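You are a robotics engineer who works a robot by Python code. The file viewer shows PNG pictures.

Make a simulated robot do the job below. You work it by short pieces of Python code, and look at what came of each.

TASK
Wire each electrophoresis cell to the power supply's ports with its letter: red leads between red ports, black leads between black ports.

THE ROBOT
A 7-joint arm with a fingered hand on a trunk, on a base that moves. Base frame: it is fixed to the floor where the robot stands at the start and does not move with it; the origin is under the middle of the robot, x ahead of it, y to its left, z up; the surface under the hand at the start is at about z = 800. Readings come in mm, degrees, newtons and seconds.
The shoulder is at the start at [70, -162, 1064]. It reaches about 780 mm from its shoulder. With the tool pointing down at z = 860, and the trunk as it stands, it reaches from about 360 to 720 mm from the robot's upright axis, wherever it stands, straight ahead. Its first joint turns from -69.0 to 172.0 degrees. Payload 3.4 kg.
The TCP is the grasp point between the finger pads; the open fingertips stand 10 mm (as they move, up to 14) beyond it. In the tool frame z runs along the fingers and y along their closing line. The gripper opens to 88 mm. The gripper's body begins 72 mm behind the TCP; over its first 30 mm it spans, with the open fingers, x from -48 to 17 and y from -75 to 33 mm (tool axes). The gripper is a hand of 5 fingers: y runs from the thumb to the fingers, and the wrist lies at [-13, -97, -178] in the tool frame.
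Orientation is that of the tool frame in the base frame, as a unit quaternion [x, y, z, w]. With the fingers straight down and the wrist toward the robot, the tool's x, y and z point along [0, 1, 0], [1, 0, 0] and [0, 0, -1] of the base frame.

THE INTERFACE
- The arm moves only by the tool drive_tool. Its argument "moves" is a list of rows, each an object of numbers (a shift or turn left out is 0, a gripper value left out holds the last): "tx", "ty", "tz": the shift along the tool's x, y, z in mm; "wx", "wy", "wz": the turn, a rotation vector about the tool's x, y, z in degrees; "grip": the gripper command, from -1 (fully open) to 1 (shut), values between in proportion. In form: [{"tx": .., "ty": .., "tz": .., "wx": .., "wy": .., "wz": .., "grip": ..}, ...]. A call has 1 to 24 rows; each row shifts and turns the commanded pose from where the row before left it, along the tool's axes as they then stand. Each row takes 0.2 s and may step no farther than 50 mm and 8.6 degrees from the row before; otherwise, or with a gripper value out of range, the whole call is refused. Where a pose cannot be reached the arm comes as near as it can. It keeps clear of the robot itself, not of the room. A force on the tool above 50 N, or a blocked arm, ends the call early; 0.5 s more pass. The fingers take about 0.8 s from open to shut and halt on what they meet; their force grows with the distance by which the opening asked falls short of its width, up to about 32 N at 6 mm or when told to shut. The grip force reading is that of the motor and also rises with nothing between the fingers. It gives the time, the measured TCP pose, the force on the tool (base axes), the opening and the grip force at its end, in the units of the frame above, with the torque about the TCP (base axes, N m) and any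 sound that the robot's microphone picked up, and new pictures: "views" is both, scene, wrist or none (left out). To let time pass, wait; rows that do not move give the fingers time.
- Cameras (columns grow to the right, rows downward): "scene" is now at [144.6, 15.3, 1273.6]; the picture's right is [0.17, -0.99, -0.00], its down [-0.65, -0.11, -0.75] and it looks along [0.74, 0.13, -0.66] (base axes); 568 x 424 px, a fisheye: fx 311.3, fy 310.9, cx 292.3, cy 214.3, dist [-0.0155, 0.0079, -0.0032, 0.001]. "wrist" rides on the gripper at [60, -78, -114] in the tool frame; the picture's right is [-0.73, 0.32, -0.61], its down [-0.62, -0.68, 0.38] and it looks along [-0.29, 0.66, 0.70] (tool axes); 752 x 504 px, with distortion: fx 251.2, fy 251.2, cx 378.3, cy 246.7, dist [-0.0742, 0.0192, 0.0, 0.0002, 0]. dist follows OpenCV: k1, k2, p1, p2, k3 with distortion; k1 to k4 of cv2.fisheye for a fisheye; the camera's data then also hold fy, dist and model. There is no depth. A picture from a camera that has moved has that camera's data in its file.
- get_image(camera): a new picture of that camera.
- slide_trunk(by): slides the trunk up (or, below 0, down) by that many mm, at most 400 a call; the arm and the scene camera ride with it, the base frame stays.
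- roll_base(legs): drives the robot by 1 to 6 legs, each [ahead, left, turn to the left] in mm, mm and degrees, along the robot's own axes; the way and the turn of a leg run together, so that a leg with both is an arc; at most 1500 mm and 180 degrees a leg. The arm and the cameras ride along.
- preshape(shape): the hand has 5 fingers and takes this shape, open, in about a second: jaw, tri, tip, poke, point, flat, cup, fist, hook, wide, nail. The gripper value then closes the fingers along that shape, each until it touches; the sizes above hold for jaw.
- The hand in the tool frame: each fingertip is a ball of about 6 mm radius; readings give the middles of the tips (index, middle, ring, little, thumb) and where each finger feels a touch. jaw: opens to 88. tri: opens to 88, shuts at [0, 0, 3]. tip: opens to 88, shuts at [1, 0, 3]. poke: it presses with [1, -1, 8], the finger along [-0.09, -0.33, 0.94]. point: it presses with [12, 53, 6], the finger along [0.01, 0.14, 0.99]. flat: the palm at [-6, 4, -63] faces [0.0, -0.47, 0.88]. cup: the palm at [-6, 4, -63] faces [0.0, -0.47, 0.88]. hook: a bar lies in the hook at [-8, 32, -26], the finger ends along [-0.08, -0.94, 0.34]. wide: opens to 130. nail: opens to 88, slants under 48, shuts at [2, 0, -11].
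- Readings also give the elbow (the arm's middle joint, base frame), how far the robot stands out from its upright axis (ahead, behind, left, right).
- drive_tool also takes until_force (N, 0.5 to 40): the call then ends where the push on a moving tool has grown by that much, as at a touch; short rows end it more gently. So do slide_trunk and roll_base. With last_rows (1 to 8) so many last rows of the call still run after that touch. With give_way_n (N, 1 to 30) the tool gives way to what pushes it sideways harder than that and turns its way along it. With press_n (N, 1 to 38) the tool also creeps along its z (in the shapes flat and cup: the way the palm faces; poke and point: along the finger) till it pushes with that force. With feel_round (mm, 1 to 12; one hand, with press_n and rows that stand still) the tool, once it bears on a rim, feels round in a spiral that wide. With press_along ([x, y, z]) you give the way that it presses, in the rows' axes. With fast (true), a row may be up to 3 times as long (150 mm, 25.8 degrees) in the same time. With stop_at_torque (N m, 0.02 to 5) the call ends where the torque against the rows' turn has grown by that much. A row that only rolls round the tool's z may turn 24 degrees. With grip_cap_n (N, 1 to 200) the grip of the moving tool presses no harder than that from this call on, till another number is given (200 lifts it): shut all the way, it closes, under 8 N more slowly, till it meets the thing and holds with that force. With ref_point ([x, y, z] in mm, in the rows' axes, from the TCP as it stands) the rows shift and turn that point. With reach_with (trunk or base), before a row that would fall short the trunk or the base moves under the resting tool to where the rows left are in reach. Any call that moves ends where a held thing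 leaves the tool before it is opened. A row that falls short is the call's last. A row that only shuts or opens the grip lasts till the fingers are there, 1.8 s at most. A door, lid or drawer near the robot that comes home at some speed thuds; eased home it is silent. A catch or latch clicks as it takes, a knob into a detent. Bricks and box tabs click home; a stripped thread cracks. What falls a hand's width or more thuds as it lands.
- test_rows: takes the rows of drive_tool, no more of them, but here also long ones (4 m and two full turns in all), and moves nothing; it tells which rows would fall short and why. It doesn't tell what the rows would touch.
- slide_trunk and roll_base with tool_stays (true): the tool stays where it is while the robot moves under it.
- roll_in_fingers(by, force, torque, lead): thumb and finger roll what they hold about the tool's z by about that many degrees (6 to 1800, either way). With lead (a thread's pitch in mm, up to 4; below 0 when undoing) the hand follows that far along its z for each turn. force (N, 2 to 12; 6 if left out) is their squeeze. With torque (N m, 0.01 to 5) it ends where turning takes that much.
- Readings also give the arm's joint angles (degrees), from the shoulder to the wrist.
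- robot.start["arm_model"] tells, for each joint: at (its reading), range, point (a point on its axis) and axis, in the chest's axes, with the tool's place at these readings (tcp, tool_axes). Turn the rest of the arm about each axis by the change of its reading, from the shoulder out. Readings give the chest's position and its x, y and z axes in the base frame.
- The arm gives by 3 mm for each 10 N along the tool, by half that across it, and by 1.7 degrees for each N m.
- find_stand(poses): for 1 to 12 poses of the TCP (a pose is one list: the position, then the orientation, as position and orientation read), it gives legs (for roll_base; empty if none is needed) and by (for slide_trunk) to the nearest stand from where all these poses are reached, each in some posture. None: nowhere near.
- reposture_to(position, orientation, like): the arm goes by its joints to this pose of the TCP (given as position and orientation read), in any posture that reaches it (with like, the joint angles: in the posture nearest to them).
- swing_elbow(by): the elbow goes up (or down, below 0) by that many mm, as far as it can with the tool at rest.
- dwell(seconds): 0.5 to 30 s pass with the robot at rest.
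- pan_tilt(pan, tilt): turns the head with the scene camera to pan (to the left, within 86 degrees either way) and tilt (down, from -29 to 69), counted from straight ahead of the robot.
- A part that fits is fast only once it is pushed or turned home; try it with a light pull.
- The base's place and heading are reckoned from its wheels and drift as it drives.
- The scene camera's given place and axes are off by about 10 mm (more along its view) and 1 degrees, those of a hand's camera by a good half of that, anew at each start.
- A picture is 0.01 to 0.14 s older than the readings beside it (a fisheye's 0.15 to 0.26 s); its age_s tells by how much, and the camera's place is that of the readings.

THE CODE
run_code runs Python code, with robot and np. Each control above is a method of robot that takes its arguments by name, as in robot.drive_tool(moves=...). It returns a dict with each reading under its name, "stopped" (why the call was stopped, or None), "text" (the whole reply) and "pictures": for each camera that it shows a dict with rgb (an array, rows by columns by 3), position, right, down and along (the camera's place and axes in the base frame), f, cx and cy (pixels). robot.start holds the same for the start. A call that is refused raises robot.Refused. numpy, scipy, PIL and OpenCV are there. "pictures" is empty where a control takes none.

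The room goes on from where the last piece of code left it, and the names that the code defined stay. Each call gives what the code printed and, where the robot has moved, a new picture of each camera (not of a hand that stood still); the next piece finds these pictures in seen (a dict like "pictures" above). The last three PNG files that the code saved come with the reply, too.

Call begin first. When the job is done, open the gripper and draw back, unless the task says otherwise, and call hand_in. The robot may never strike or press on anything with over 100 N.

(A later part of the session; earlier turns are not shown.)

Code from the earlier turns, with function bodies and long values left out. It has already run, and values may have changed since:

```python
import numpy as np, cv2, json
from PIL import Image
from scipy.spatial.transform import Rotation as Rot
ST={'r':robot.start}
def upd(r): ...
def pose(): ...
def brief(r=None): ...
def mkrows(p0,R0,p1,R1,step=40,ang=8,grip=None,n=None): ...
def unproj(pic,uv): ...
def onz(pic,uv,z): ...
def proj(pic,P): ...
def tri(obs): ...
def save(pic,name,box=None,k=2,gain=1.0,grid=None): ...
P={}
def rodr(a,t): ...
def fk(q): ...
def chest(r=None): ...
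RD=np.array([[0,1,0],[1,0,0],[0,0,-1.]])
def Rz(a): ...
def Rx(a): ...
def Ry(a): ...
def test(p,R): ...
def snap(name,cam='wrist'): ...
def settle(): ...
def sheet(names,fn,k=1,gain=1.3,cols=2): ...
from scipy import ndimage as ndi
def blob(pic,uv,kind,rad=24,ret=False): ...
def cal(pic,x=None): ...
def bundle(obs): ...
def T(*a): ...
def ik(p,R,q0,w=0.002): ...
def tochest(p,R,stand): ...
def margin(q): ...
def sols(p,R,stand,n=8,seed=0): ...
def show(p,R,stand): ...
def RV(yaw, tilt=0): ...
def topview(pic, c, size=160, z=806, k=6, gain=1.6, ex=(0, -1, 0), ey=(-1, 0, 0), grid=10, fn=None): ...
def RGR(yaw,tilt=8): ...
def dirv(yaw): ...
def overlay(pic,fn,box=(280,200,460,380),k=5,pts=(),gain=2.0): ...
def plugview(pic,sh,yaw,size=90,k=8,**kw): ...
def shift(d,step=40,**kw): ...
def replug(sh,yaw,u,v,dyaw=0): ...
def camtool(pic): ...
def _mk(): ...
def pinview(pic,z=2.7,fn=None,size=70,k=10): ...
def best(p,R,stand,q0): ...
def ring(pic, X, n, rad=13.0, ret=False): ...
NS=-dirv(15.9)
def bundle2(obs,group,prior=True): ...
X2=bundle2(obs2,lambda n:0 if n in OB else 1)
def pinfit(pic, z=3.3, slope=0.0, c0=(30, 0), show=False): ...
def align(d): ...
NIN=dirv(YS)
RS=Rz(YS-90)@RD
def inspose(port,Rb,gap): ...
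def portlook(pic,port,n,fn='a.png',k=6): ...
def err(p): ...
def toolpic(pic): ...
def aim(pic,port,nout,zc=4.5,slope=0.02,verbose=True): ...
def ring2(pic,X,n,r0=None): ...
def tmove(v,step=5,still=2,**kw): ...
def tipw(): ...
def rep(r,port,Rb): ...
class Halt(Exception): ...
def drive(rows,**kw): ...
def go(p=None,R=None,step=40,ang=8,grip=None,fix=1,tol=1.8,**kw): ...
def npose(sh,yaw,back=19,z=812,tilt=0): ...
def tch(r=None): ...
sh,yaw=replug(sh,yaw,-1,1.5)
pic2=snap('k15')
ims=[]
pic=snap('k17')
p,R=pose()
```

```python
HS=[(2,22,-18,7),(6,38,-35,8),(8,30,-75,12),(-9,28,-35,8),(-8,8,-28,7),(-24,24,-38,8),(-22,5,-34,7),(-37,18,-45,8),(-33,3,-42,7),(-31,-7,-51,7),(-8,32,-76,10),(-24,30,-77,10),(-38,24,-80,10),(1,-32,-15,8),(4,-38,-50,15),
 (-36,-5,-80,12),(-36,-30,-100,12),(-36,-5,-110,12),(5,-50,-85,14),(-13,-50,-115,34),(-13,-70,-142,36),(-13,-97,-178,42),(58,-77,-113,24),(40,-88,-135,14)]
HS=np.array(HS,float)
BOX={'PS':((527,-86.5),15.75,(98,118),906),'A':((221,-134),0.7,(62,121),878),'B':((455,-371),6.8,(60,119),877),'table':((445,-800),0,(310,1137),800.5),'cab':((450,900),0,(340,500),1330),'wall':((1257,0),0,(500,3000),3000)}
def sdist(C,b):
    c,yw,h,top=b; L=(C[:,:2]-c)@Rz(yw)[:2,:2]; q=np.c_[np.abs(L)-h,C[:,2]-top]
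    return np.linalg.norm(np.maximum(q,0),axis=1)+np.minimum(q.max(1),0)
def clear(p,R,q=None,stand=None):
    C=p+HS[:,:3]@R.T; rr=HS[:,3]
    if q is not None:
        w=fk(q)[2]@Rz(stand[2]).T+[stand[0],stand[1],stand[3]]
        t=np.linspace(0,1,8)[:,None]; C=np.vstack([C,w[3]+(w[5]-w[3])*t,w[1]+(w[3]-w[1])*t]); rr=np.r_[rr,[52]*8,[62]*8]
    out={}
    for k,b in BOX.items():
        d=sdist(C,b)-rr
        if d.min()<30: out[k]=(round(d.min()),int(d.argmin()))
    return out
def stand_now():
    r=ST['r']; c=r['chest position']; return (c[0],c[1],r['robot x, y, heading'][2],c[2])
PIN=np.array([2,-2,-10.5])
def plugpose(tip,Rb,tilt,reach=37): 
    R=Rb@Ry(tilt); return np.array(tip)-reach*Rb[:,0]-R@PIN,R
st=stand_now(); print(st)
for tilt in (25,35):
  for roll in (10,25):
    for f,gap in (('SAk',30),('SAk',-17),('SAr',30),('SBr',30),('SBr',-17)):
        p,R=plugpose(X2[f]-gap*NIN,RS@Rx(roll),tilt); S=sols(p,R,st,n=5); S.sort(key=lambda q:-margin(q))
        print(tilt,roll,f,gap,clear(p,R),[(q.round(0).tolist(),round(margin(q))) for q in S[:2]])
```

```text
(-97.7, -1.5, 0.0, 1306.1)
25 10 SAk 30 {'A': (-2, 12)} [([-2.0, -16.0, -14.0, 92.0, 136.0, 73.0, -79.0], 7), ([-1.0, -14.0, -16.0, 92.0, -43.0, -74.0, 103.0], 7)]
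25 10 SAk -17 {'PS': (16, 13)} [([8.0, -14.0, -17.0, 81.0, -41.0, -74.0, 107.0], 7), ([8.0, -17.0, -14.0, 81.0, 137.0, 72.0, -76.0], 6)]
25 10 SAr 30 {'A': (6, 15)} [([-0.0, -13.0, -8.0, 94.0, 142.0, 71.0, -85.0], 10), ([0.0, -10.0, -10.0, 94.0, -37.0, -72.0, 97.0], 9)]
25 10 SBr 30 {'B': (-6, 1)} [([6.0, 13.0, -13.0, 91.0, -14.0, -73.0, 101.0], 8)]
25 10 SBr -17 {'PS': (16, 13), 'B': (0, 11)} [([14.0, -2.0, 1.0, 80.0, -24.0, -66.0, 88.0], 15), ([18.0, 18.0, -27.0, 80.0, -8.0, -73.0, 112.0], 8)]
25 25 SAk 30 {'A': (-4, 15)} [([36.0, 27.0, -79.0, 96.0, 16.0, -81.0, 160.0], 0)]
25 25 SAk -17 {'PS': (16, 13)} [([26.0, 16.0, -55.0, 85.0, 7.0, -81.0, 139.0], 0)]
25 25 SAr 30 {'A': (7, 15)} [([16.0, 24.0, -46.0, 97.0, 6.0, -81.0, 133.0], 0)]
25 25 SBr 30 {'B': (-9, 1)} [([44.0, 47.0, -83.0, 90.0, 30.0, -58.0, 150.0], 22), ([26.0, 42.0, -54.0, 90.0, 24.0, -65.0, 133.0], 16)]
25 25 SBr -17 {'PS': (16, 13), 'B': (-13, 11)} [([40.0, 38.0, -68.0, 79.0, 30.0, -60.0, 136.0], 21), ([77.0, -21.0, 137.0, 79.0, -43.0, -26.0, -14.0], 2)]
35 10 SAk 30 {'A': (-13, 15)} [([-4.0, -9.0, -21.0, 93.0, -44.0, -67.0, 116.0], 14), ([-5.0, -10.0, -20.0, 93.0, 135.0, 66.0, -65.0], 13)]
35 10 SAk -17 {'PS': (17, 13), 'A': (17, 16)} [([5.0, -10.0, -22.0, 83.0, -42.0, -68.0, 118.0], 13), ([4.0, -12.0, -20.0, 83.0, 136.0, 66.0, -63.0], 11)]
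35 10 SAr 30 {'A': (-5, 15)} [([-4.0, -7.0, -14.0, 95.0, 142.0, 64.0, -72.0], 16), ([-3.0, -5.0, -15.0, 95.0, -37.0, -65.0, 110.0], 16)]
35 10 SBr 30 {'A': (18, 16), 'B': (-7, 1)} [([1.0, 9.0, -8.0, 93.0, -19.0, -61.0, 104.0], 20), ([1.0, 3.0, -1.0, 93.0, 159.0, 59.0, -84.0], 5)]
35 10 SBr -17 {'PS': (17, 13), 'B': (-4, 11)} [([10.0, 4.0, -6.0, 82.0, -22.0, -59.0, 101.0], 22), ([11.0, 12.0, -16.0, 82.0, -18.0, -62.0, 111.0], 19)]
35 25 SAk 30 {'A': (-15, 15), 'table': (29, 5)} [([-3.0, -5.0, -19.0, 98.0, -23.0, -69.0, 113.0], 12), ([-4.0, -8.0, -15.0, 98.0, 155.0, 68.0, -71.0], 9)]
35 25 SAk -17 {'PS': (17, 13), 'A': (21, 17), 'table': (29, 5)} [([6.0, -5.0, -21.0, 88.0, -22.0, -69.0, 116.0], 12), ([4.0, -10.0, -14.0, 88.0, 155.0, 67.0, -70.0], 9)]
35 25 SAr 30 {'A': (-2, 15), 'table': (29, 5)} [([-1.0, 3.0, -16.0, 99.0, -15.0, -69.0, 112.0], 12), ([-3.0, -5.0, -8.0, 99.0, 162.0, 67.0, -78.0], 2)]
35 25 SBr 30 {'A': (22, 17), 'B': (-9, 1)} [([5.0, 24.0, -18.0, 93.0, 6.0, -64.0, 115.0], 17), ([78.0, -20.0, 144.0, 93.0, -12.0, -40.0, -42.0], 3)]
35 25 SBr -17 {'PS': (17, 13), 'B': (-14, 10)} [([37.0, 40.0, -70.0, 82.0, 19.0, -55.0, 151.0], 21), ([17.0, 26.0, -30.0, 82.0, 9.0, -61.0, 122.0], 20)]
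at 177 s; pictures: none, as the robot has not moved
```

```python
print(ST['r']['joint angles'])
qB=np.array([0,0,-15,92,-30,-60,100.])
for st in [(-100,0,0,1306),(-100,100,0,1306),(-100,100,0,1400),(-150,170,0,1306),(-150,170,0,1400),(-150,170,0,1200),(-100,120,-15,1300),(-100,60,-20,1300),(-100,60,-20,1380)]:
    out=[]
    for roll in (0,12):
        for f,gap in (('SAk',15),('SAk',-17),('SBr',15),('SBr',-17)):
            p,R=plugpose(X2[f]-gap*NIN,RS@Rx(roll),25); q,m=best(p,R,st,qB); out.append(round(m))
    p,R=npose(sh,86,z=807,tilt=25); q2,m2=best(p,R,st,qB)
    print(st,out,q.round(0),'pick',round(m2),q2.round(0))
```

```text
[51.5, 13.2, -113.9, 82.4, -2.8, -50.2, 134.1]
(-100, 0, 0, 1306) [7, 7, 18, 18, 7, 7, 14, 15] [ 15.  -3.   5.  80. -23. -66.  84.] pick 27 [  9.   4. -44.  82.  -8. -44.  63.]
(-100, 100, 0, 1306) [13, 13, 23, 23, 11, 11, 16, 18] [ 16.   8.  10.  76. -11. -63.  77.] pick 39 [  3.  16. -35.  90.   6. -41.  50.]
(-100, 100, 0, 1400) [22, 22, 37, 35, 23, 24, 37, 38] [ 23.  15.  -9.  44.  -8. -40.  97.] pick 35 [ 10.  12. -43.  60.   0. -19.  60.]
(-150, 170, 0, 1306) [18, 18, 30, 33, 14, 16, 26, 30] [ 31.  25. -12.  49.   7. -51.  86.] pick 47 [ 13.  25. -38.  82.  23. -34.  46.]
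(-150, 170, 0, 1400) [29, 29, -6, -24, 30, 30, -9, -27] [ 41.  17. -10.  12.  -2. -23.  87.] pick 40 [ 20.  17. -49.  48.  36. -11.  35.]
(-150, 170, 0, 1200) [7, 7, 13, 14, 1, 3, 10, 7] [ 29.  29.  -7.  73.  10. -74.  84.] pick 27 [ 15.  33. -37. 104.  24. -54.  54.]
(-100, 120, -15, 1300) [13, 13, 24, 25, 11, 11, 19, 22] [ 27.   5.  -9.  62.  -9. -59.  81.] pick 32 [ 11.   9. -44.  83.  13. -41.  40.]
(-100, 60, -20, 1300) [9, 8, 19, 20, 8, 8, 16, 19] [ 29.  -0. -24.  61. -11. -62.  92.] pick 25 [ 17.   2. -59.  75.   5. -41.  54.]
(-100, 60, -20, 1380) [14, 10, 23, 10, 17, 16, 24, 20] [ 41.  -3. -47.  22.  -3. -36. 112.] pick 19 [ 23.  -4. -69.  46.  -1. -19.  68.]
at 177 s; pictures: none, as the robot has not moved
```

```python
r=shift([0,0,60],step=15); r=settle()
r=upd(robot.slide_trunk(by=90)); brief()
r=upd(robot.roll_base(legs=[[0,100,0]])); brief(); print(r['robot x, y, heading'],r['chest position'],r['joint angles'])
p,R=npose(sh,86,z=880,tilt=25); print(test(p,R)); r=go(p,R,step=25); print(r['joint angles'])
pic=snap('k18'); save(plugview(pic,sh,86,size=120,k=7),'a.png',k=1)
```

```text
t 180.2 pos [330.1, 85.3, 948.0] q [0.713, 0.667, 0.156, -0.149] F [0.3, -0.6, 0.0] T [-0.01, -0.01, 0.01] w 22.5 gf 0.0 stop None
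t 182.0 pos [331.6, 183.7, 947.8] q [0.714, 0.666, 0.157, -0.149] F [0.3, 0.3, -0.2] T [0.0, -0.03, 0.03] w 22.5 gf 0.1 stop None
[-101.1, 99.7, -0.1] [-97.6, 98.9, 1394.8] [58.8, 16.6, -113.5, 96.5, 3.9, -58.4, 131.3]
every row is in reach
fingertips at the last pose, as now bent (base frame): [[347.0, 83.0, 880.0], [326.0, 63.0, 903.0], [322.0, 48.0, 903.0], [320.0, 37.0, 904.0], [313.0, 84.0, 881.0]]
[50.1, 27.3, -114.8, 86.2, -12.6, -42.0, 138.4]
at 184 s; pictures: scene, wrist, a.png
```

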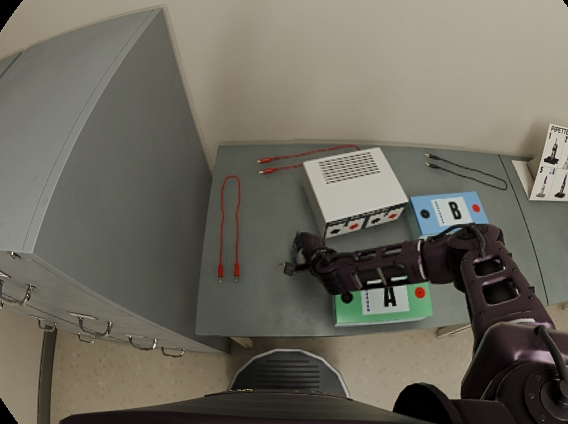

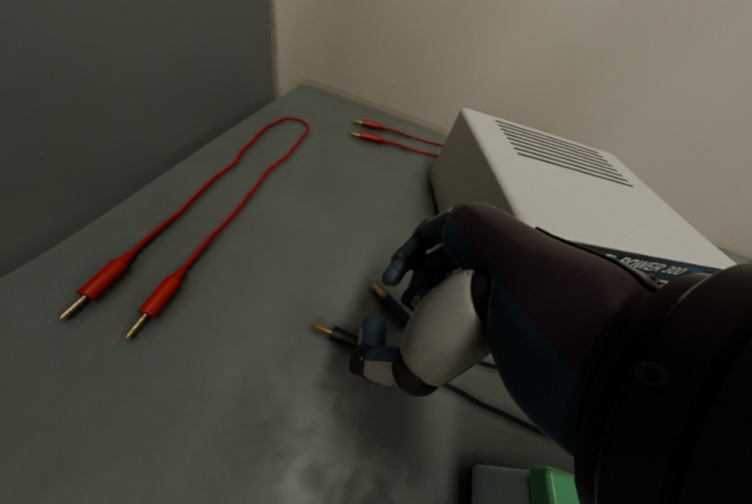

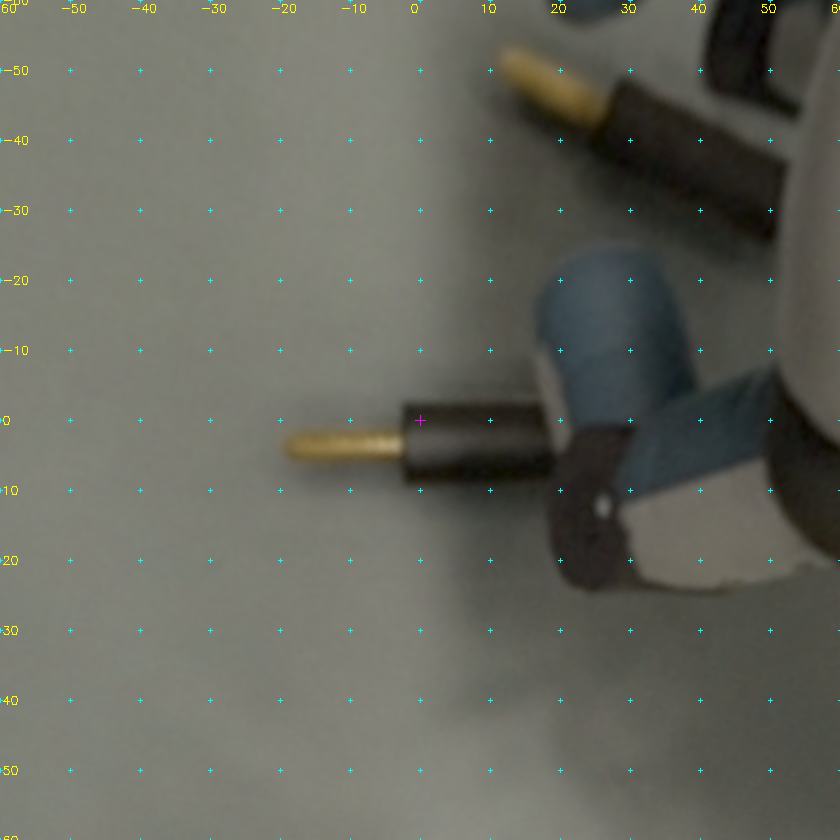

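```python
sh,yaw=replug(sh,86,-2.3,3.2,1.5)
print(r['elbow'])
r=upd(robot.swing_elbow(by=-120)); print(r['joint angles'],r['elbow'],r['stopped'])
def safe(p,R,n=8,lim=5):
    p0,R0=pose(); rv=Rot.from_matrix(R0.T@R).as_rotvec(); worst={}
    for t in np.linspace(0,1,n+1)[1:]:
        for k,v in clear(p0+t*(np.array(p)-p0),R0@Rot.from_rotvec(rv*t).as_matrix()).items():
            if k!='table' and (k not in worst or v<worst[k]): worst[k]=v
    t=robot.test_rows(moves=mkrows(p0,R0,p,R,200,30))['text'].split('\n')[0]
    if any(v[0]<lim for v in worst.values()) or not t.startswith('every'): raise Halt(str(worst)+t)
    return worst
def sgo(p,R,lim=5,**kw):
    w=safe(p,R,lim=lim); r=go(p,R,**kw); print('at',r['position'],'q',np.round(r['joint angles']).tolist(),'clear',w); return r
p,R=plugpose([360,20,900],Rz(45-90)@RD,25); r=sgo(p,R,step=25); snap('p0')
p,R=plugpose(X2['SAk']-40*NIN+[0,0,45],RS@Rx(5),25); r=sgo(p,R,step=25); snap('p1')
sheet(['p0','p1'],'a.png')
```

```text
[183.1, -180.3, 1202.6]
[-1.0, 7.4, -23.6, 86.0, 9.2, -38.5, 33.7] [-9.4, -89.4, 1087.2] None
at [338.0, -6.5, 890.0] q [-7.0, 4.0, -17.0, 95.0, -27.0, -52.0, 81.0] clear {}
at [337.3, -49.8, 875.7] q [-3.0, 1.0, -15.0, 89.0, -36.0, -67.0, 107.0] clear {'A': (15, 7)}
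at 190 s; pictures: scene, wrist, a.png
```

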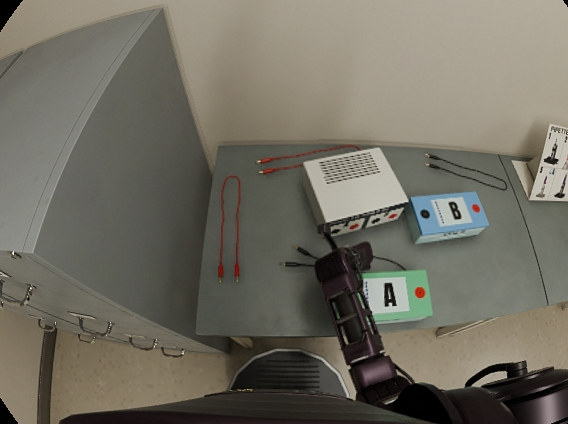

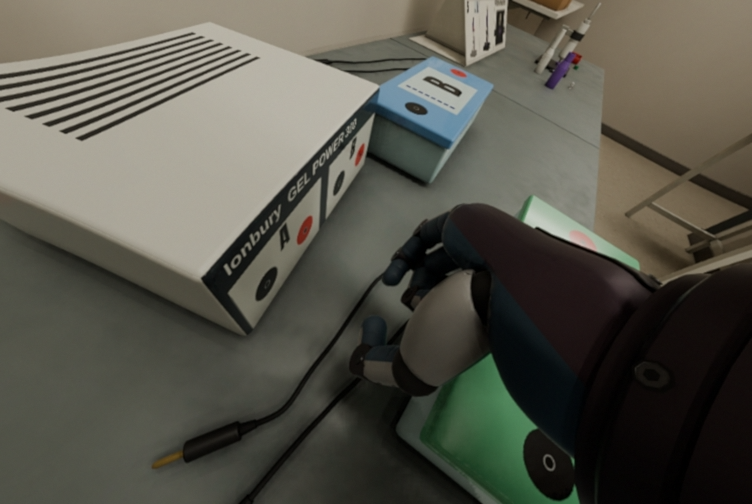

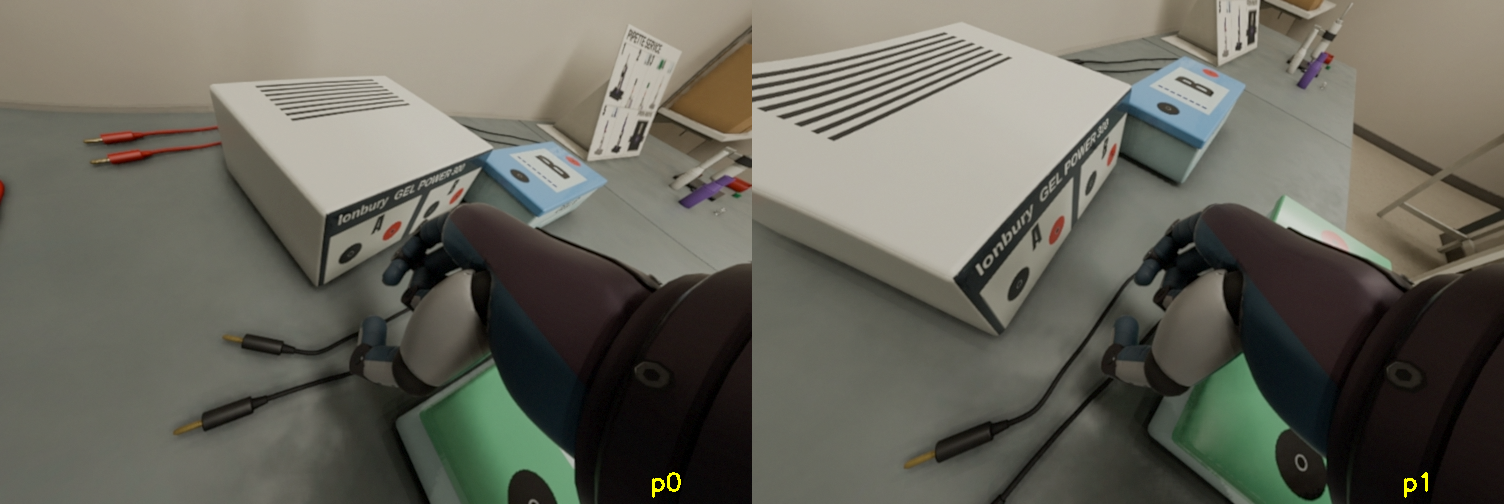

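```python
p,R=plugpose([360,20,900],Rz(45-90)@RD,25); r=sgo(p,R,step=25)
p,R=npose(sh,yaw,back=20,z=870,tilt=25); r=sgo(p,R,step=25)
p,R=npose(sh,yaw,back=20,z=822,tilt=25); r=sgo(p,R,step=15); tch()
pic=snap('k19'); save(np.hstack([overlay(pic,None,k=4),plugview(pic,sh,yaw)]),'a.png',k=1)
```

```text
at [338.0, -4.6, 890.4] q [-2.0, 14.0, -30.0, 95.0, -25.0, -58.0, 95.0] clear {'A': (18, 7)}
at [328.8, 86.8, 859.3] q [12.0, 23.0, -53.0, 83.0, 1.0, -34.0, 71.0] clear {}
at [329.3, 87.2, 809.8] q [12.0, 17.0, -52.0, 68.0, -2.0, -23.0, 71.0] clear {'A': (18, 19)}
  z 809.8 w 22.5 gf 0.0 F [0.31, 0.41, -0.74] idx [3.2, 17.0, -10.4] None th [1.9, -16.9, -12.3] None others
at 196 s; pictures: scene, wrist, a.png
```

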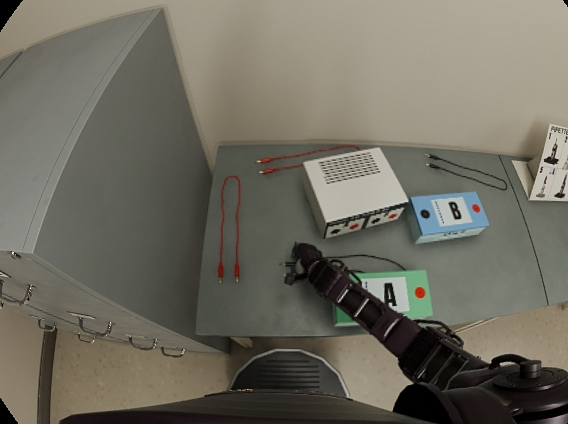

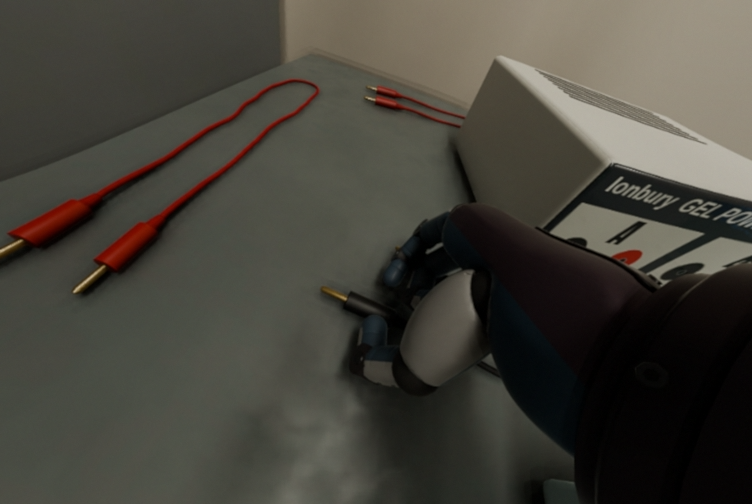

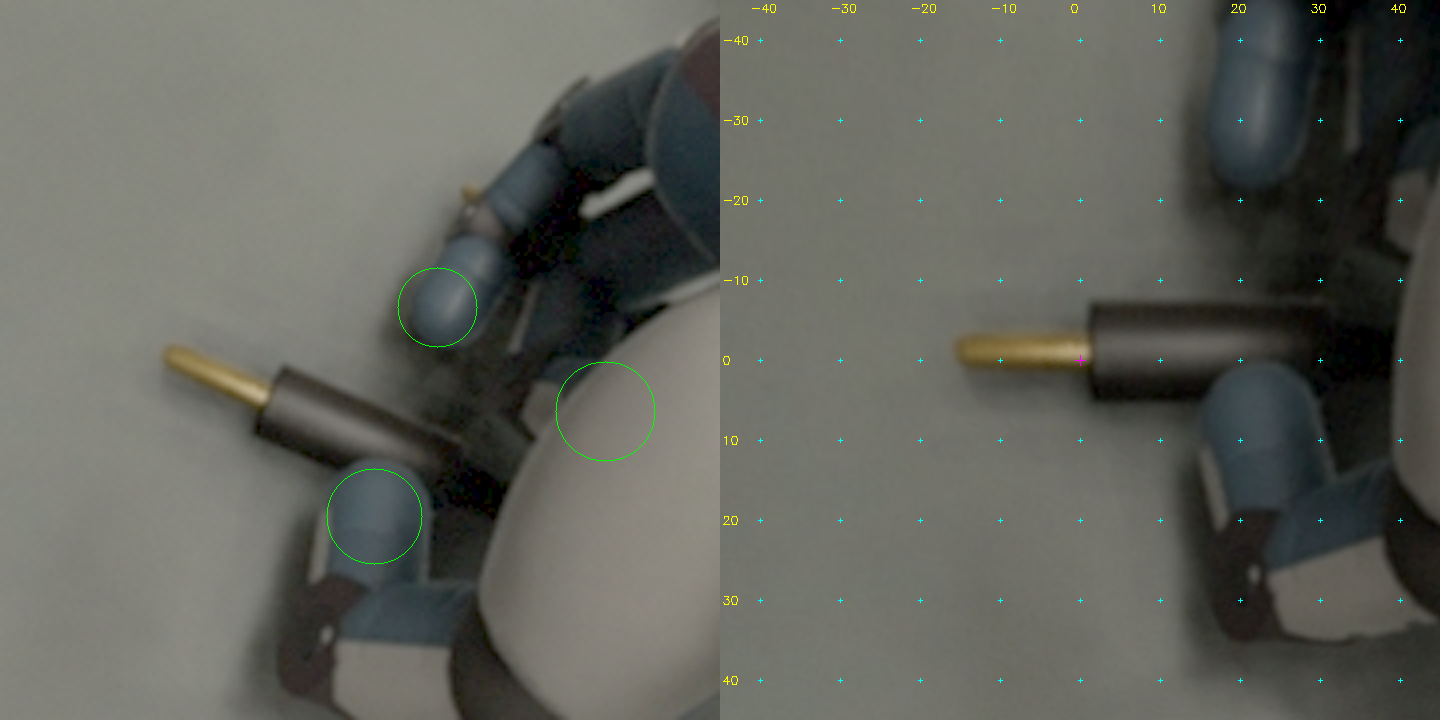

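```python
def wdir(v): return (pose()[1].T@np.array(v,float)).tolist()
def nailgrab(sh,yaw,back=20,tilt=25,cap=8,side=2):
    s2,_=replug(sh,yaw,0,-side)
    p,R=npose(s2,yaw,back=back,z=815,tilt=tilt); r=go(p,R,step=8,tol=1.3); tch()
    r=shift([0,0,-13],step=1.5,until_force=2); tch()
    r=drive([{},{}],press_n=2.5,press_along=wdir([0,0,-1])); tch()
    r=drive([{'grip':1},{},{},{},{},{}],press_n=2.5,press_along=wdir([0,0,-1]),grip_cap_n=5); tch()
    snap('g0')
    r=shift([0,0,10],step=4); r=drive([{'grip':1},{},{},{}],grip_cap_n=cap); tch(); snap('g1')
sh,yaw=replug(sh,yaw,1.2,-1.1)
nailgrab(sh,yaw)
def pinview2(pic,tilt=25,size=80,k=9,org=(2,-2,-10.5)):
    d=Ry(tilt).T@[1,0,0]; return topview(toolpic(pic),np.array(org)+10*d,size,k=k,ex=-d,ey=(0,-1,0),grid=5,gain=2)
save(np.hstack([pinview2(P['g0']),pinview2(P['g1'])]),'a.png',k=1)
```

```text
z 804.7 w 22.5 gf 0.1 F [-0.26, -0.03, 0.01] idx [3.2, 17.0, -10.4] None th [1.9, -16.9, -12.3] None others 
  [stop] stopped in row 9: the force on the tool changed by as much as was asked; the commanded pose now lies on the row's line, as far along as the tool got
  z 796.2 w 22.8 gf 0.1 F [0.0, 0.6, 0.9] idx [0.9, 17.3, -10.8] [-2.0, 13.3, -5.3] th [1.9, -16.9, -12.3] None others 
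  z 796.5 w 21.7 gf 0.0 F [0.2, -0.43, 1.69] idx [2.4, 17.2, -10.1] [-2.7, 12.9, -4.6] th [1.9, -16.9, -12.3] None others 
  z 795.8 w 8.4 gf 2.3 F [-0.15, 0.2, 2.04] idx [3.2, 8.1, -11.4] [1.7, 5.2, -8.7] th [2.1, -13.3, -11.5] [0.4, -8.4, -9.6] others 
  z 804.0 w 7.6 gf 3.4 F [-0.19, 0.01, -0.01] idx [2.4, 8.1, -9.7] [3.0, 3.6, -10.5] th [1.8, -12.2, -11.0] [2.2, -8.7, -11.4] others
at 203 s; pictures: scene, wrist, a.png
```

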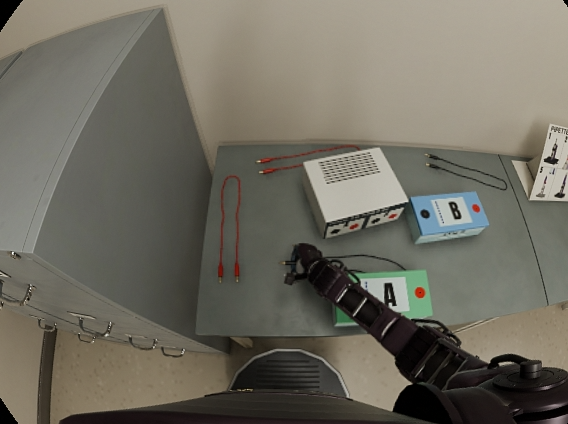

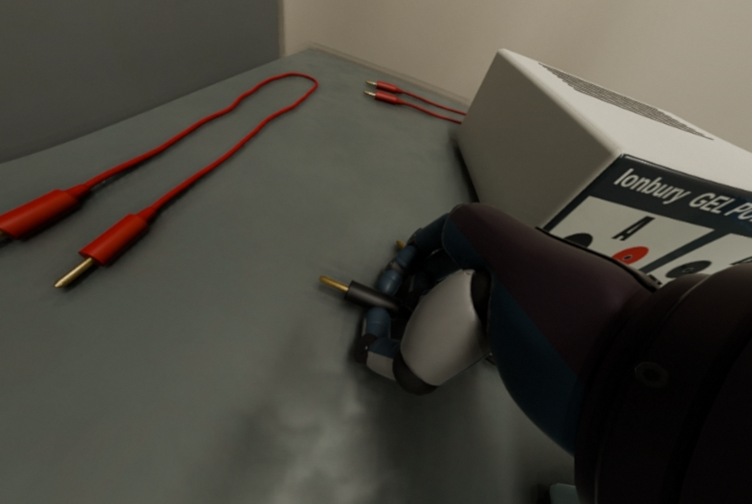

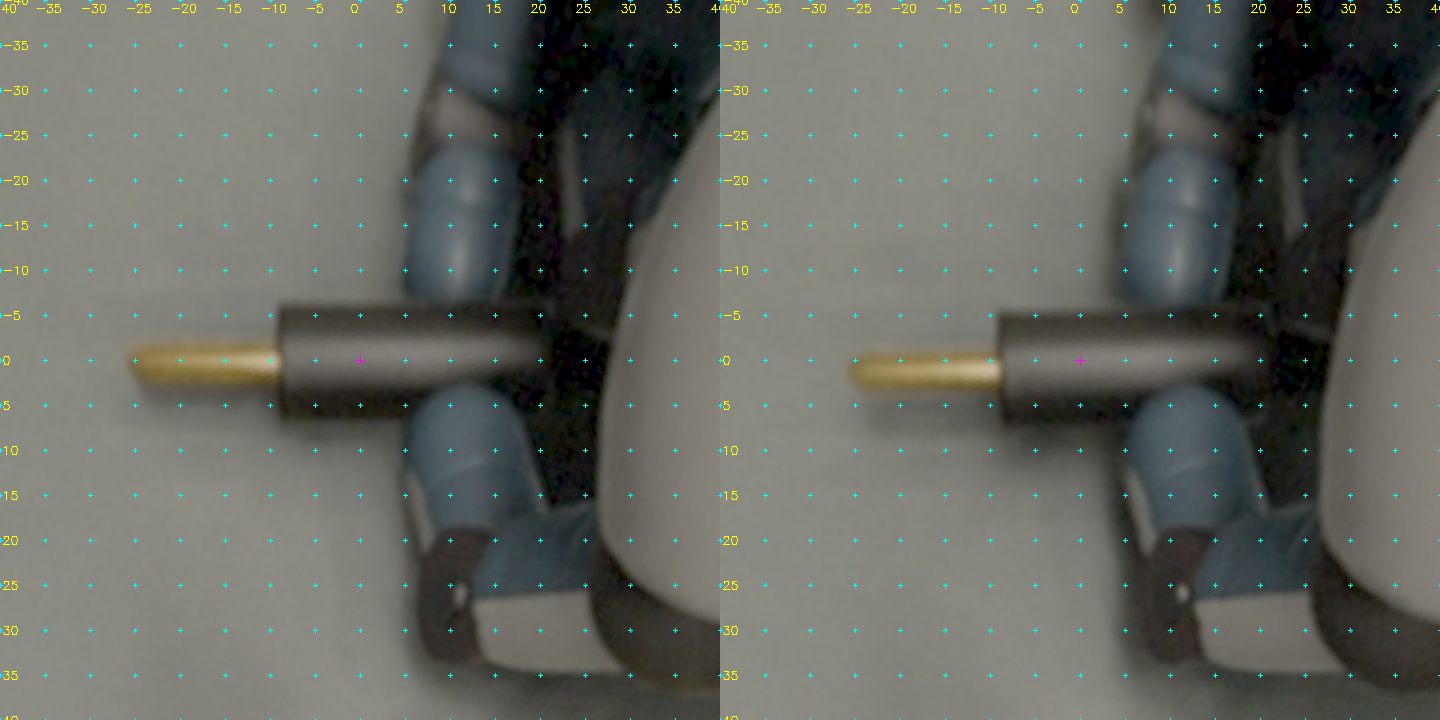

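```python
r=upd(robot.dwell(seconds=1.5)); tch()
r=drive([{'grip':1},{},{},{}],grip_cap_n=9); tch()
r=drive([{'grip':0.95},{},{'grip':1},{},{},{}],grip_cap_n=10); tch()
r=upd(robot.dwell(seconds=1.5)); tch(); print(r['text'])
```

```text
z 804.0 w 7.6 gf 3.3 F [-0.09, 0.01, -0.34] idx [2.4, 8.1, -9.7] [3.2, 3.6, -9.2] th [1.8, -12.2, -11.0] [2.2, -7.8, -10.7] others 
  z 804.0 w 7.2 gf 3.9 F [-0.05, 0.19, -0.28] idx [2.4, 8.1, -9.7] [2.9, 4.4, -9.2] th [1.8, -12.2, -11.0] [2.3, -7.8, -10.8] others 
  z 804.0 w 7.1 gf 4.6 F [-0.18, -0.01, -0.07] idx [2.4, 8.1, -9.7] [3.1, 4.2, -10.2] th [1.8, -12.2, -11.0] [1.7, -7.6, -10.6] others 
  z 804.0 w 7.1 gf 3.9 F [-0.14, -0.05, 0.0] idx [2.4, 8.1, -9.7] [3.0, 3.9, -9.0] th [1.8, -12.2, -11.0] [1.1, -8.1, -11.8] others 
clock: 208.7
position: [329.2, 87.0, 804.0]
orientation: [0.705, 0.675, 0.155, -0.149]
force: [0.6, 0.3, -0.2]
mean force: [-0.14, -0.05, 0.0]
wrist_torque: [-0.02, 0.01, 0.03]
width: 7.1
gripper_force: 3.9
shape: nail
fingertips: [[2.4, 8.1, -9.7], [-7.1, -1.5, -47.0], [-20.8, -5.0, -52.8], [-30.8, -5.7, -58.0], [1.8, -12.2, -11.0]]
touch: [[3.0, 3.9, -9.0], -, -, -, [1.1, -8.1, -11.8]]
joint angles: [12.4, 16.0, -51.3, 65.2, -2.6, -21.4, 70.1]
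elbow: [53.2, -125.4, 1105.1]
trunk travel left (down, up): [-883.0, 57.0]
robot x, y, heading: [-101.1, 99.7, -0.1]
stands out: [474.0, 261.0, 261.0, 304.0]
chest position: [-99.3, 99.2, 1394.6]
chest axes: [[1.0, -0.0032, -0.0002], [0.0032, 1.0, 0.0012], [0.0002, -0.0012, 1.0]]
head pan, tilt: [-0.1, 60.0]
at 209 s; pictures: scene, wrist
```

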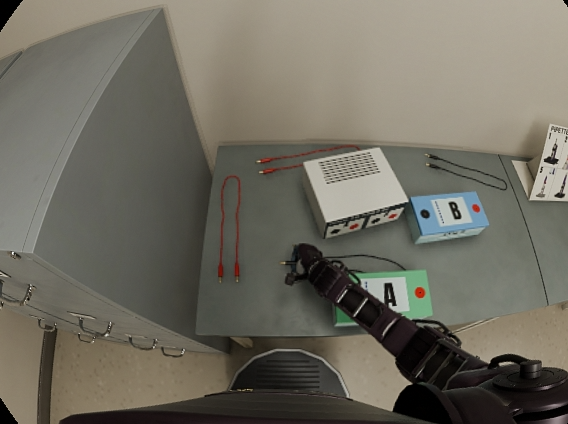

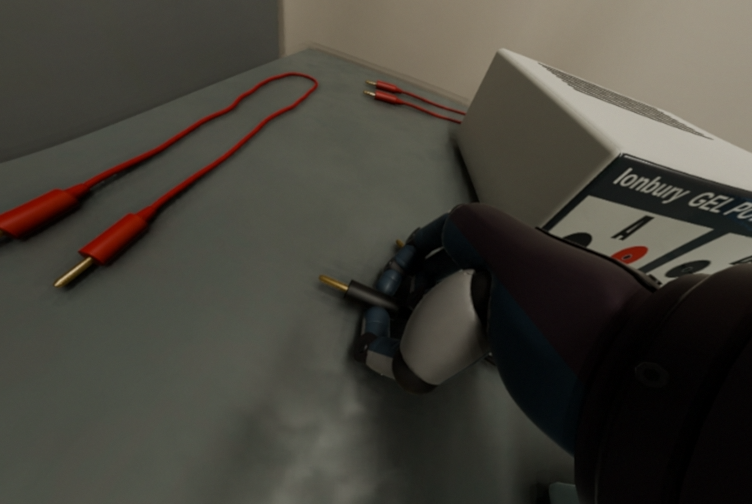

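```python
for cap in (15,21):
    r=drive([{'grip':1},{},{},{}],grip_cap_n=cap); tch()
r=upd(robot.dwell(seconds=1.5)); tch(); snap('g2')
save(np.hstack([pinview2(P['g1']),pinview2(P['g2'])]),'a.png',k=1)
```

```text
z 804.0 w 6.2 gf 7.0 F [0.13, 0.11, -0.29] idx [2.4, 8.1, -9.7] [3.1, 4.3, -9.8] th [1.8, -12.2, -11.0] [2.5, -6.5, -10.6] others 
  z 804.0 w 5.5 gf 9.6 F [0.09, -0.14, -0.47] idx [2.4, 8.1, -9.7] [3.4, 3.6, -10.2] th [1.2, -10.9, -12.3] [1.3, -7.8, -12.2] others 
  z 804.0 w 5.5 gf 9.3 F [-0.22, 0.0, -0.32] idx [2.4, 8.1, -9.7] [4.2, 3.6, -9.7] th [1.2, -10.9, -12.3] [1.7, -6.8, -11.1] others
at 212 s; pictures: scene, wrist, a.png
```

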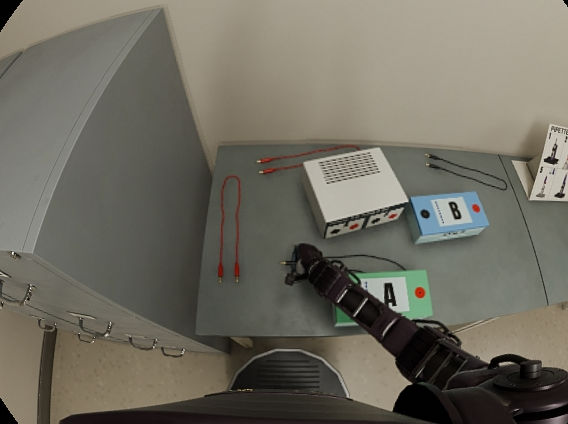

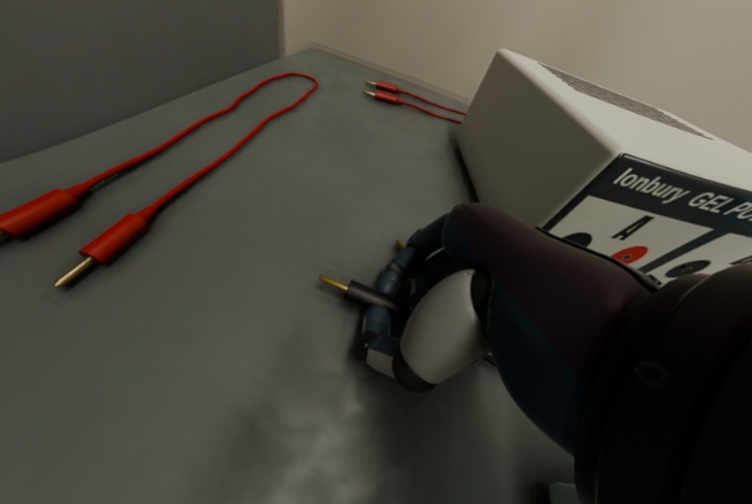

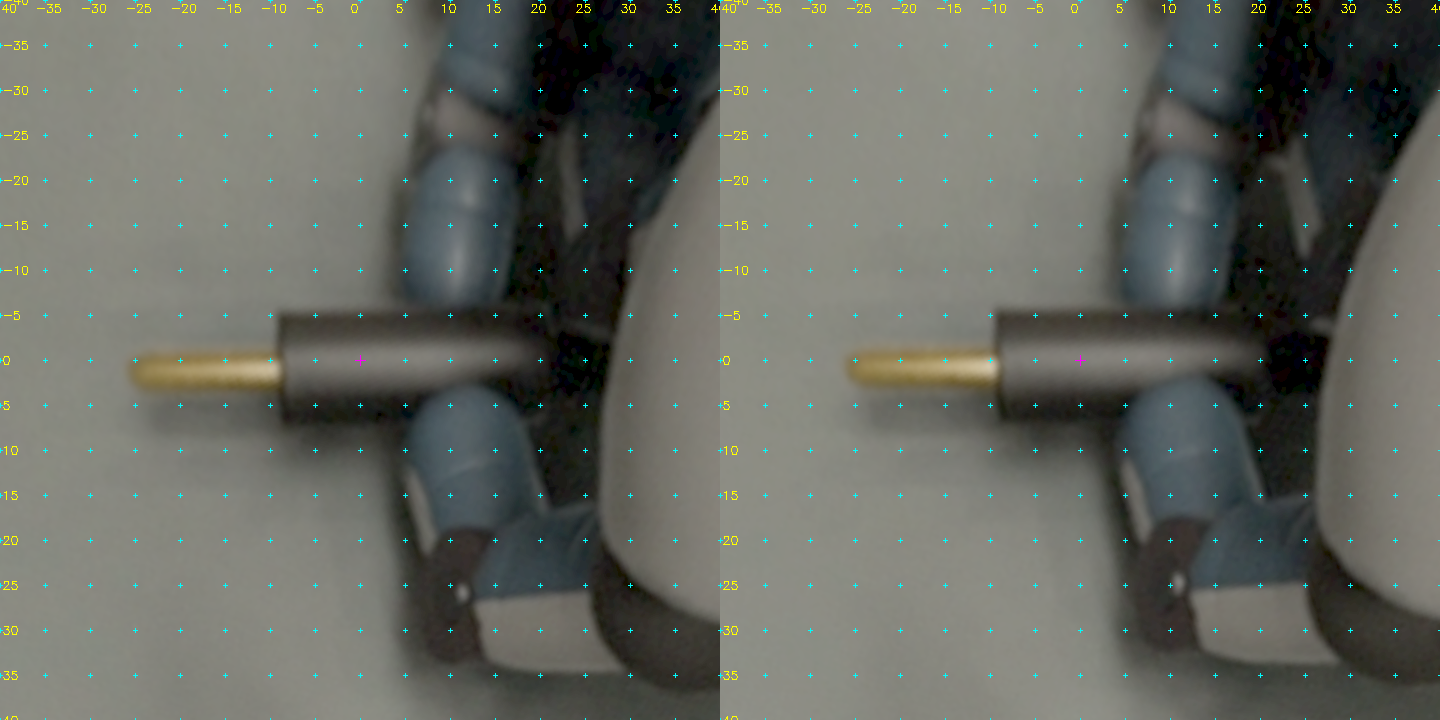

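```python
G=dict(tilt=25,org=np.array([2,-2,-10.5]))
def gframe(): return G['org'],Ry(G['tilt']).T      # columns: along plug, across, down
def pinfit2(pic,span=14,dbg=None):
    o,M=gframe(); c=cal(toolpic(pic)); k=8
    xs=np.arange(8,48,1/k); ys=np.arange(-span,span,1/k); A,B=np.meshgrid(xs,ys)
    W=o+A[...,None]*M[:,0]+B[...,None]*M[:,1]; uv=proj(c,W.reshape(-1,3)).reshape(*A.shape,2).astype(np.float32)
    im=cv2.remap(pic['rgb'].astype(np.float32),uv[...,0],uv[...,1],cv2.INTER_LINEAR)
    f=(np.minimum(im[...,0],im[...,1]*1.25)-im[...,2]-0.8*np.clip(im[...,0]-1.5*im[...,1],0,None)); f=cv2.GaussianBlur(f,(0,0),2)
    bg=np.median(f); hi=np.percentile(f,98.5); m=f>bg+0.42*(hi-bg)
    lab,n=ndi.label(ndi.binary_fill_holes(m)); l=np.argmax(np.bincount(lab.ravel())[1:])+1; m=lab==l
    p=np.c_[A[m],B[m]]; cen=p.mean(0); d=np.linalg.svd(p-cen,full_matrices=False)[2][0]; d*=np.sign(d[0])
    s=(p-cen)@d; a,b=np.percentile(s,[0.3,99.7]); a,b=cen+a*d,cen+b*d
    print('  pin base',a,'tip',b,'ang %.1f wid %.1f'%(np.degrees(np.arctan2(d[1],d[0])),m.sum()/k/k/np.linalg.norm(b-a)))
    return a,b
def pv(pic,size=70,k=7): return pinview2(pic,G['tilt'],size,k,G['org'])
pinfit2(P['g2']); ims=[]
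r=shift([0,0,45],step=8); r=settle(); tch(); pic=snap('g3'); pinfit2(pic); ims.append(pv(pic))
p,R=plugpose([368,40,870],Rz(55-90)@RD,25); r=sgo(p,R,step=10,ang=4,fix=0); tch(); pic=snap('g4'); pinfit2(pic); ims.append(pv(pic))
p,R=plugpose(X2['SAk']-25*NIN+[0,0,30],RS@Rx(5),25); r=sgo(p,R,step=10,ang=4,fix=0); tch(); pic=snap('g5'); pinfit2(pic); ims.append(pv(pic))
save(np.hstack(ims),'a.png',k=1)
```

```text
pin base [19.2 -0.7] tip [35.7 -0.7] ang -0.2 wid 4.0
  z 849.3 w 5.5 gf 9.6 F [-0.15, -0.17, 0.03] idx [2.4, 8.1, -9.7] [3.3, 4.0, -10.7] th [1.2, -10.9, -12.3] [1.2, -6.7, -11.0] others 
  pin base [19.4 -0.6] tip [35.8 -0.7] ang -0.2 wid 4.2
at [350.3, 8.3, 859.4] q [1.0, 14.0, -30.0, 85.0, -21.0, -46.0, 88.0] clear {'PS': (19, 1), 'A': (30, 9)}
  z 859.4 w 5.5 gf 9.2 F [0.32, -0.23, 0.34] idx [2.4, 8.1, -9.7] [3.1, 3.8, -10.6] th [1.2, -10.9, -12.3] [1.5, -6.9, -10.6] others 
  pin base [19.4 -0.5] tip [36.1 -0.4] ang 0.3 wid 4.2
at [351.5, -44.1, 862.2] q [3.0, 7.0, -26.0, 82.0, -31.0, -69.0, 119.0] clear {'PS': (26, 1), 'A': (16, 7)}
  z 862.2 w 5.5 gf 9.5 F [0.17, -0.32, -0.06] idx [2.4, 8.1, -9.7] [3.4, 4.0, -10.0] th [1.2, -10.9, -12.3] [2.0, -6.8, -10.8] others 
  pin base [19.5 -0.4] tip [36.4 -0.4] ang 0.2 wid 4.2
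at 219 s; pictures: scene, wrist, a.png
```

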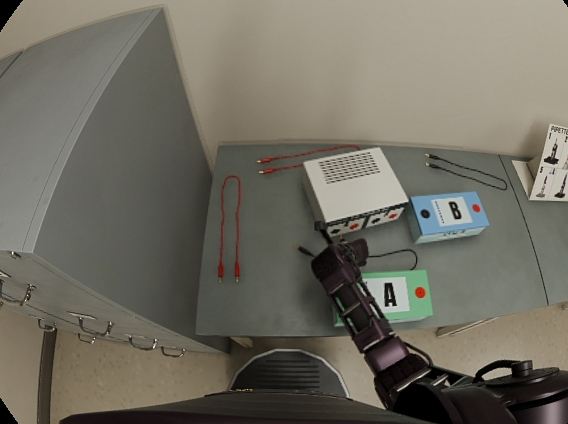

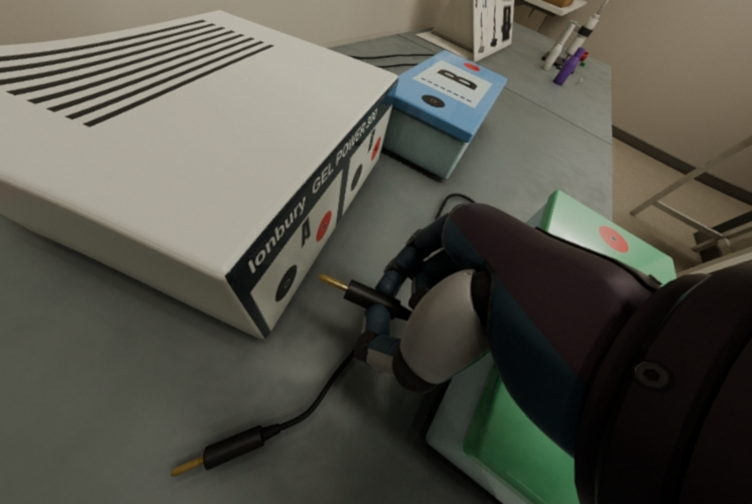

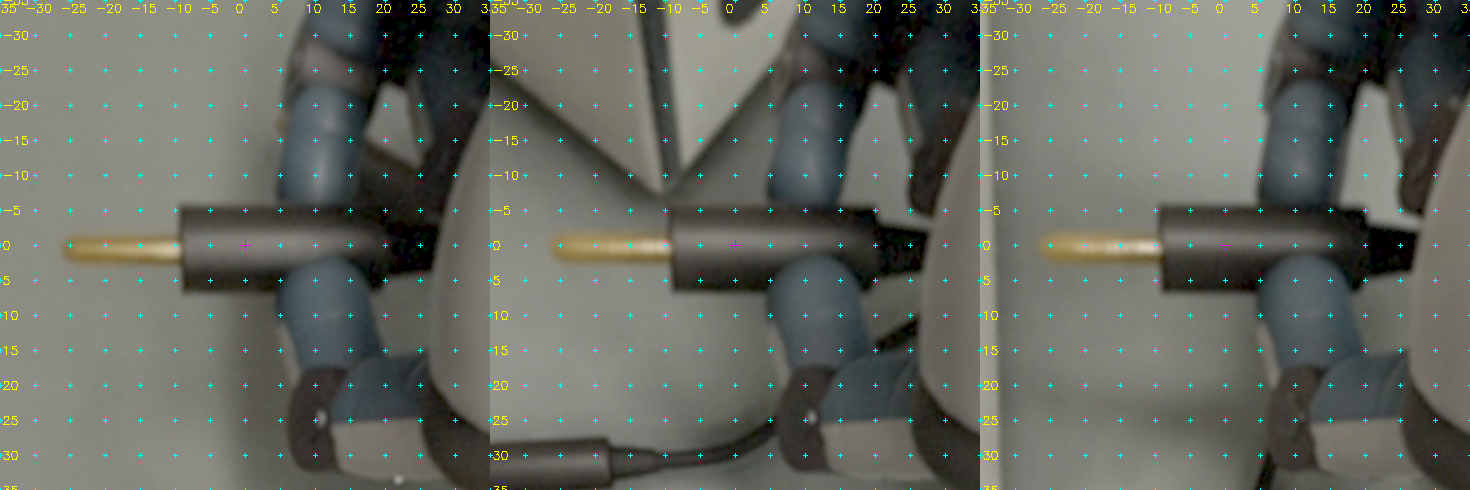

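```python
def locate(f,names,X0,n,r0=13.0,verbose=True):
    ob=[]
    for nm in names:
        uv,rad,e=ring2(P[nm],X0,n,r0)
        if abs(rad-r0)<0.6 and e<0.35: ob.append((cal(P[nm]),uv))
        else: print('  skip',nm,round(rad,2),round(e,2))
    A=np.eye(3)*0.02;b=A@X0
    for c,uv in ob:
        d=unproj(c,uv)[0];M=np.eye(3)-np.outer(d,d);A=A+M;b=b+M@c['position']
    x=np.linalg.solve(A,b)
    if verbose: print(f,x,'d',x-X0,[round(float(np.linalg.norm(np.cross(x-c['position'],unproj(c,uv)[0]))),1) for c,uv in ob])
    return x
X3=dict(X2)
for f in ('SAk','SAr','SBk'): X3[f]=locate(f,['p0','p1','g5']+(['g4'] if f=='SAk' else [])+(['k17'] if 0 else []),X2[f],NS)
Rb=RS@Rx(5); port=X3['SAk']
p,R=plugpose(port-14*NIN,Rb,25,reach=36.3); r=sgo(p,R,step=6,lim=0,fix=0); tch(); pic=snap('g6')
def aim2(pic,port,nout,r0=13.0,fn='a.png'):
    p,R=pic['tool']; tp=toolpic(pic); c=cal(tp); o,M=gframe()
    a,b=pinfit2(pic); tip=o+M@[b[0],b[1],0]
    Xt=R.T@(port-p); nt=R.T@nout
    uv,rad,e=ring2(tp,Xt,nt,r0); ray=unproj(c,uv)[0]; H=c['position']+ray*((Xt-c['position'])@ray)
    off=M.T@(H-tip); print('  hole-tip (along,across,down)',off,'by pose',M.T@(Xt-tip),'rad %.2f e %.2f'%(rad,e),'axis',(M.T@-nt).round(3).tolist())
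    if fn:
        ut=proj(c,tip); x0,y0=int((uv[0]+ut[0])/2-50),int((uv[1]+ut[1])/2-40); k=9
        im=cv2.resize(pic['rgb'][y0:y0+80,x0:x0+110],None,fx=k,fy=k,interpolation=cv2.INTER_CUBIC); im=np.ascontiguousarray((255*(im/255.)**(1/1.8)).astype(np.uint8))
        hit=tip-nt*((H-tip)@-nt)
        for q,col in ((uv,(0,255,0)),(ut,(255,0,255)),(proj(c,hit),(255,0,255))): cv2.drawMarker(im,(int((q[0]-x0+.5)*k),int((q[1]-y0+.5)*k)),col,cv2.MARKER_CROSS,12,1)
        Image.fromarray(im).save(fn)
    return off
off=aim2(pic,port,NS)
```

```text
SAk [408.6 -28.2 840.5] d [ 1.2 -0.4 -1.2] [1.3, 0.7, 0.8, 0.7]
SAr [424.1 -81.1 839.1] d [ 2.  -1.7 -2.8] [1.3, 0.8, 0.8]
SBk [ 441.1 -143.5  841.1] d [ 1.2 -0.7 -1.6] [1.3, 0.9, 0.7]
at [361.5, -40.2, 828.6] q [7.0, 5.0, -26.0, 70.0, -33.0, -62.0, 122.0] clear {'A': (7, 15)}
  z 828.6 w 5.2 gf 9.5 F [0.27, -0.04, -0.56] idx [4.1, 6.8, -10.4] [3.6, 3.5, -10.4] th [1.8, -12.2, -9.9] [2.7, -7.0, -10.1] others 
  pin base [19.6 -2. ] tip [36.9 -3. ] ang -3.3 wid 4.2
  hole-tip (along,across,down) [12.7  3.5 -0.3] by pose [14.3  5.4 -1.9] rad 13.05 e 0.14 axis [1.0, 0.002, -0.005]
at 221 s; pictures: scene, wrist, a.png
```

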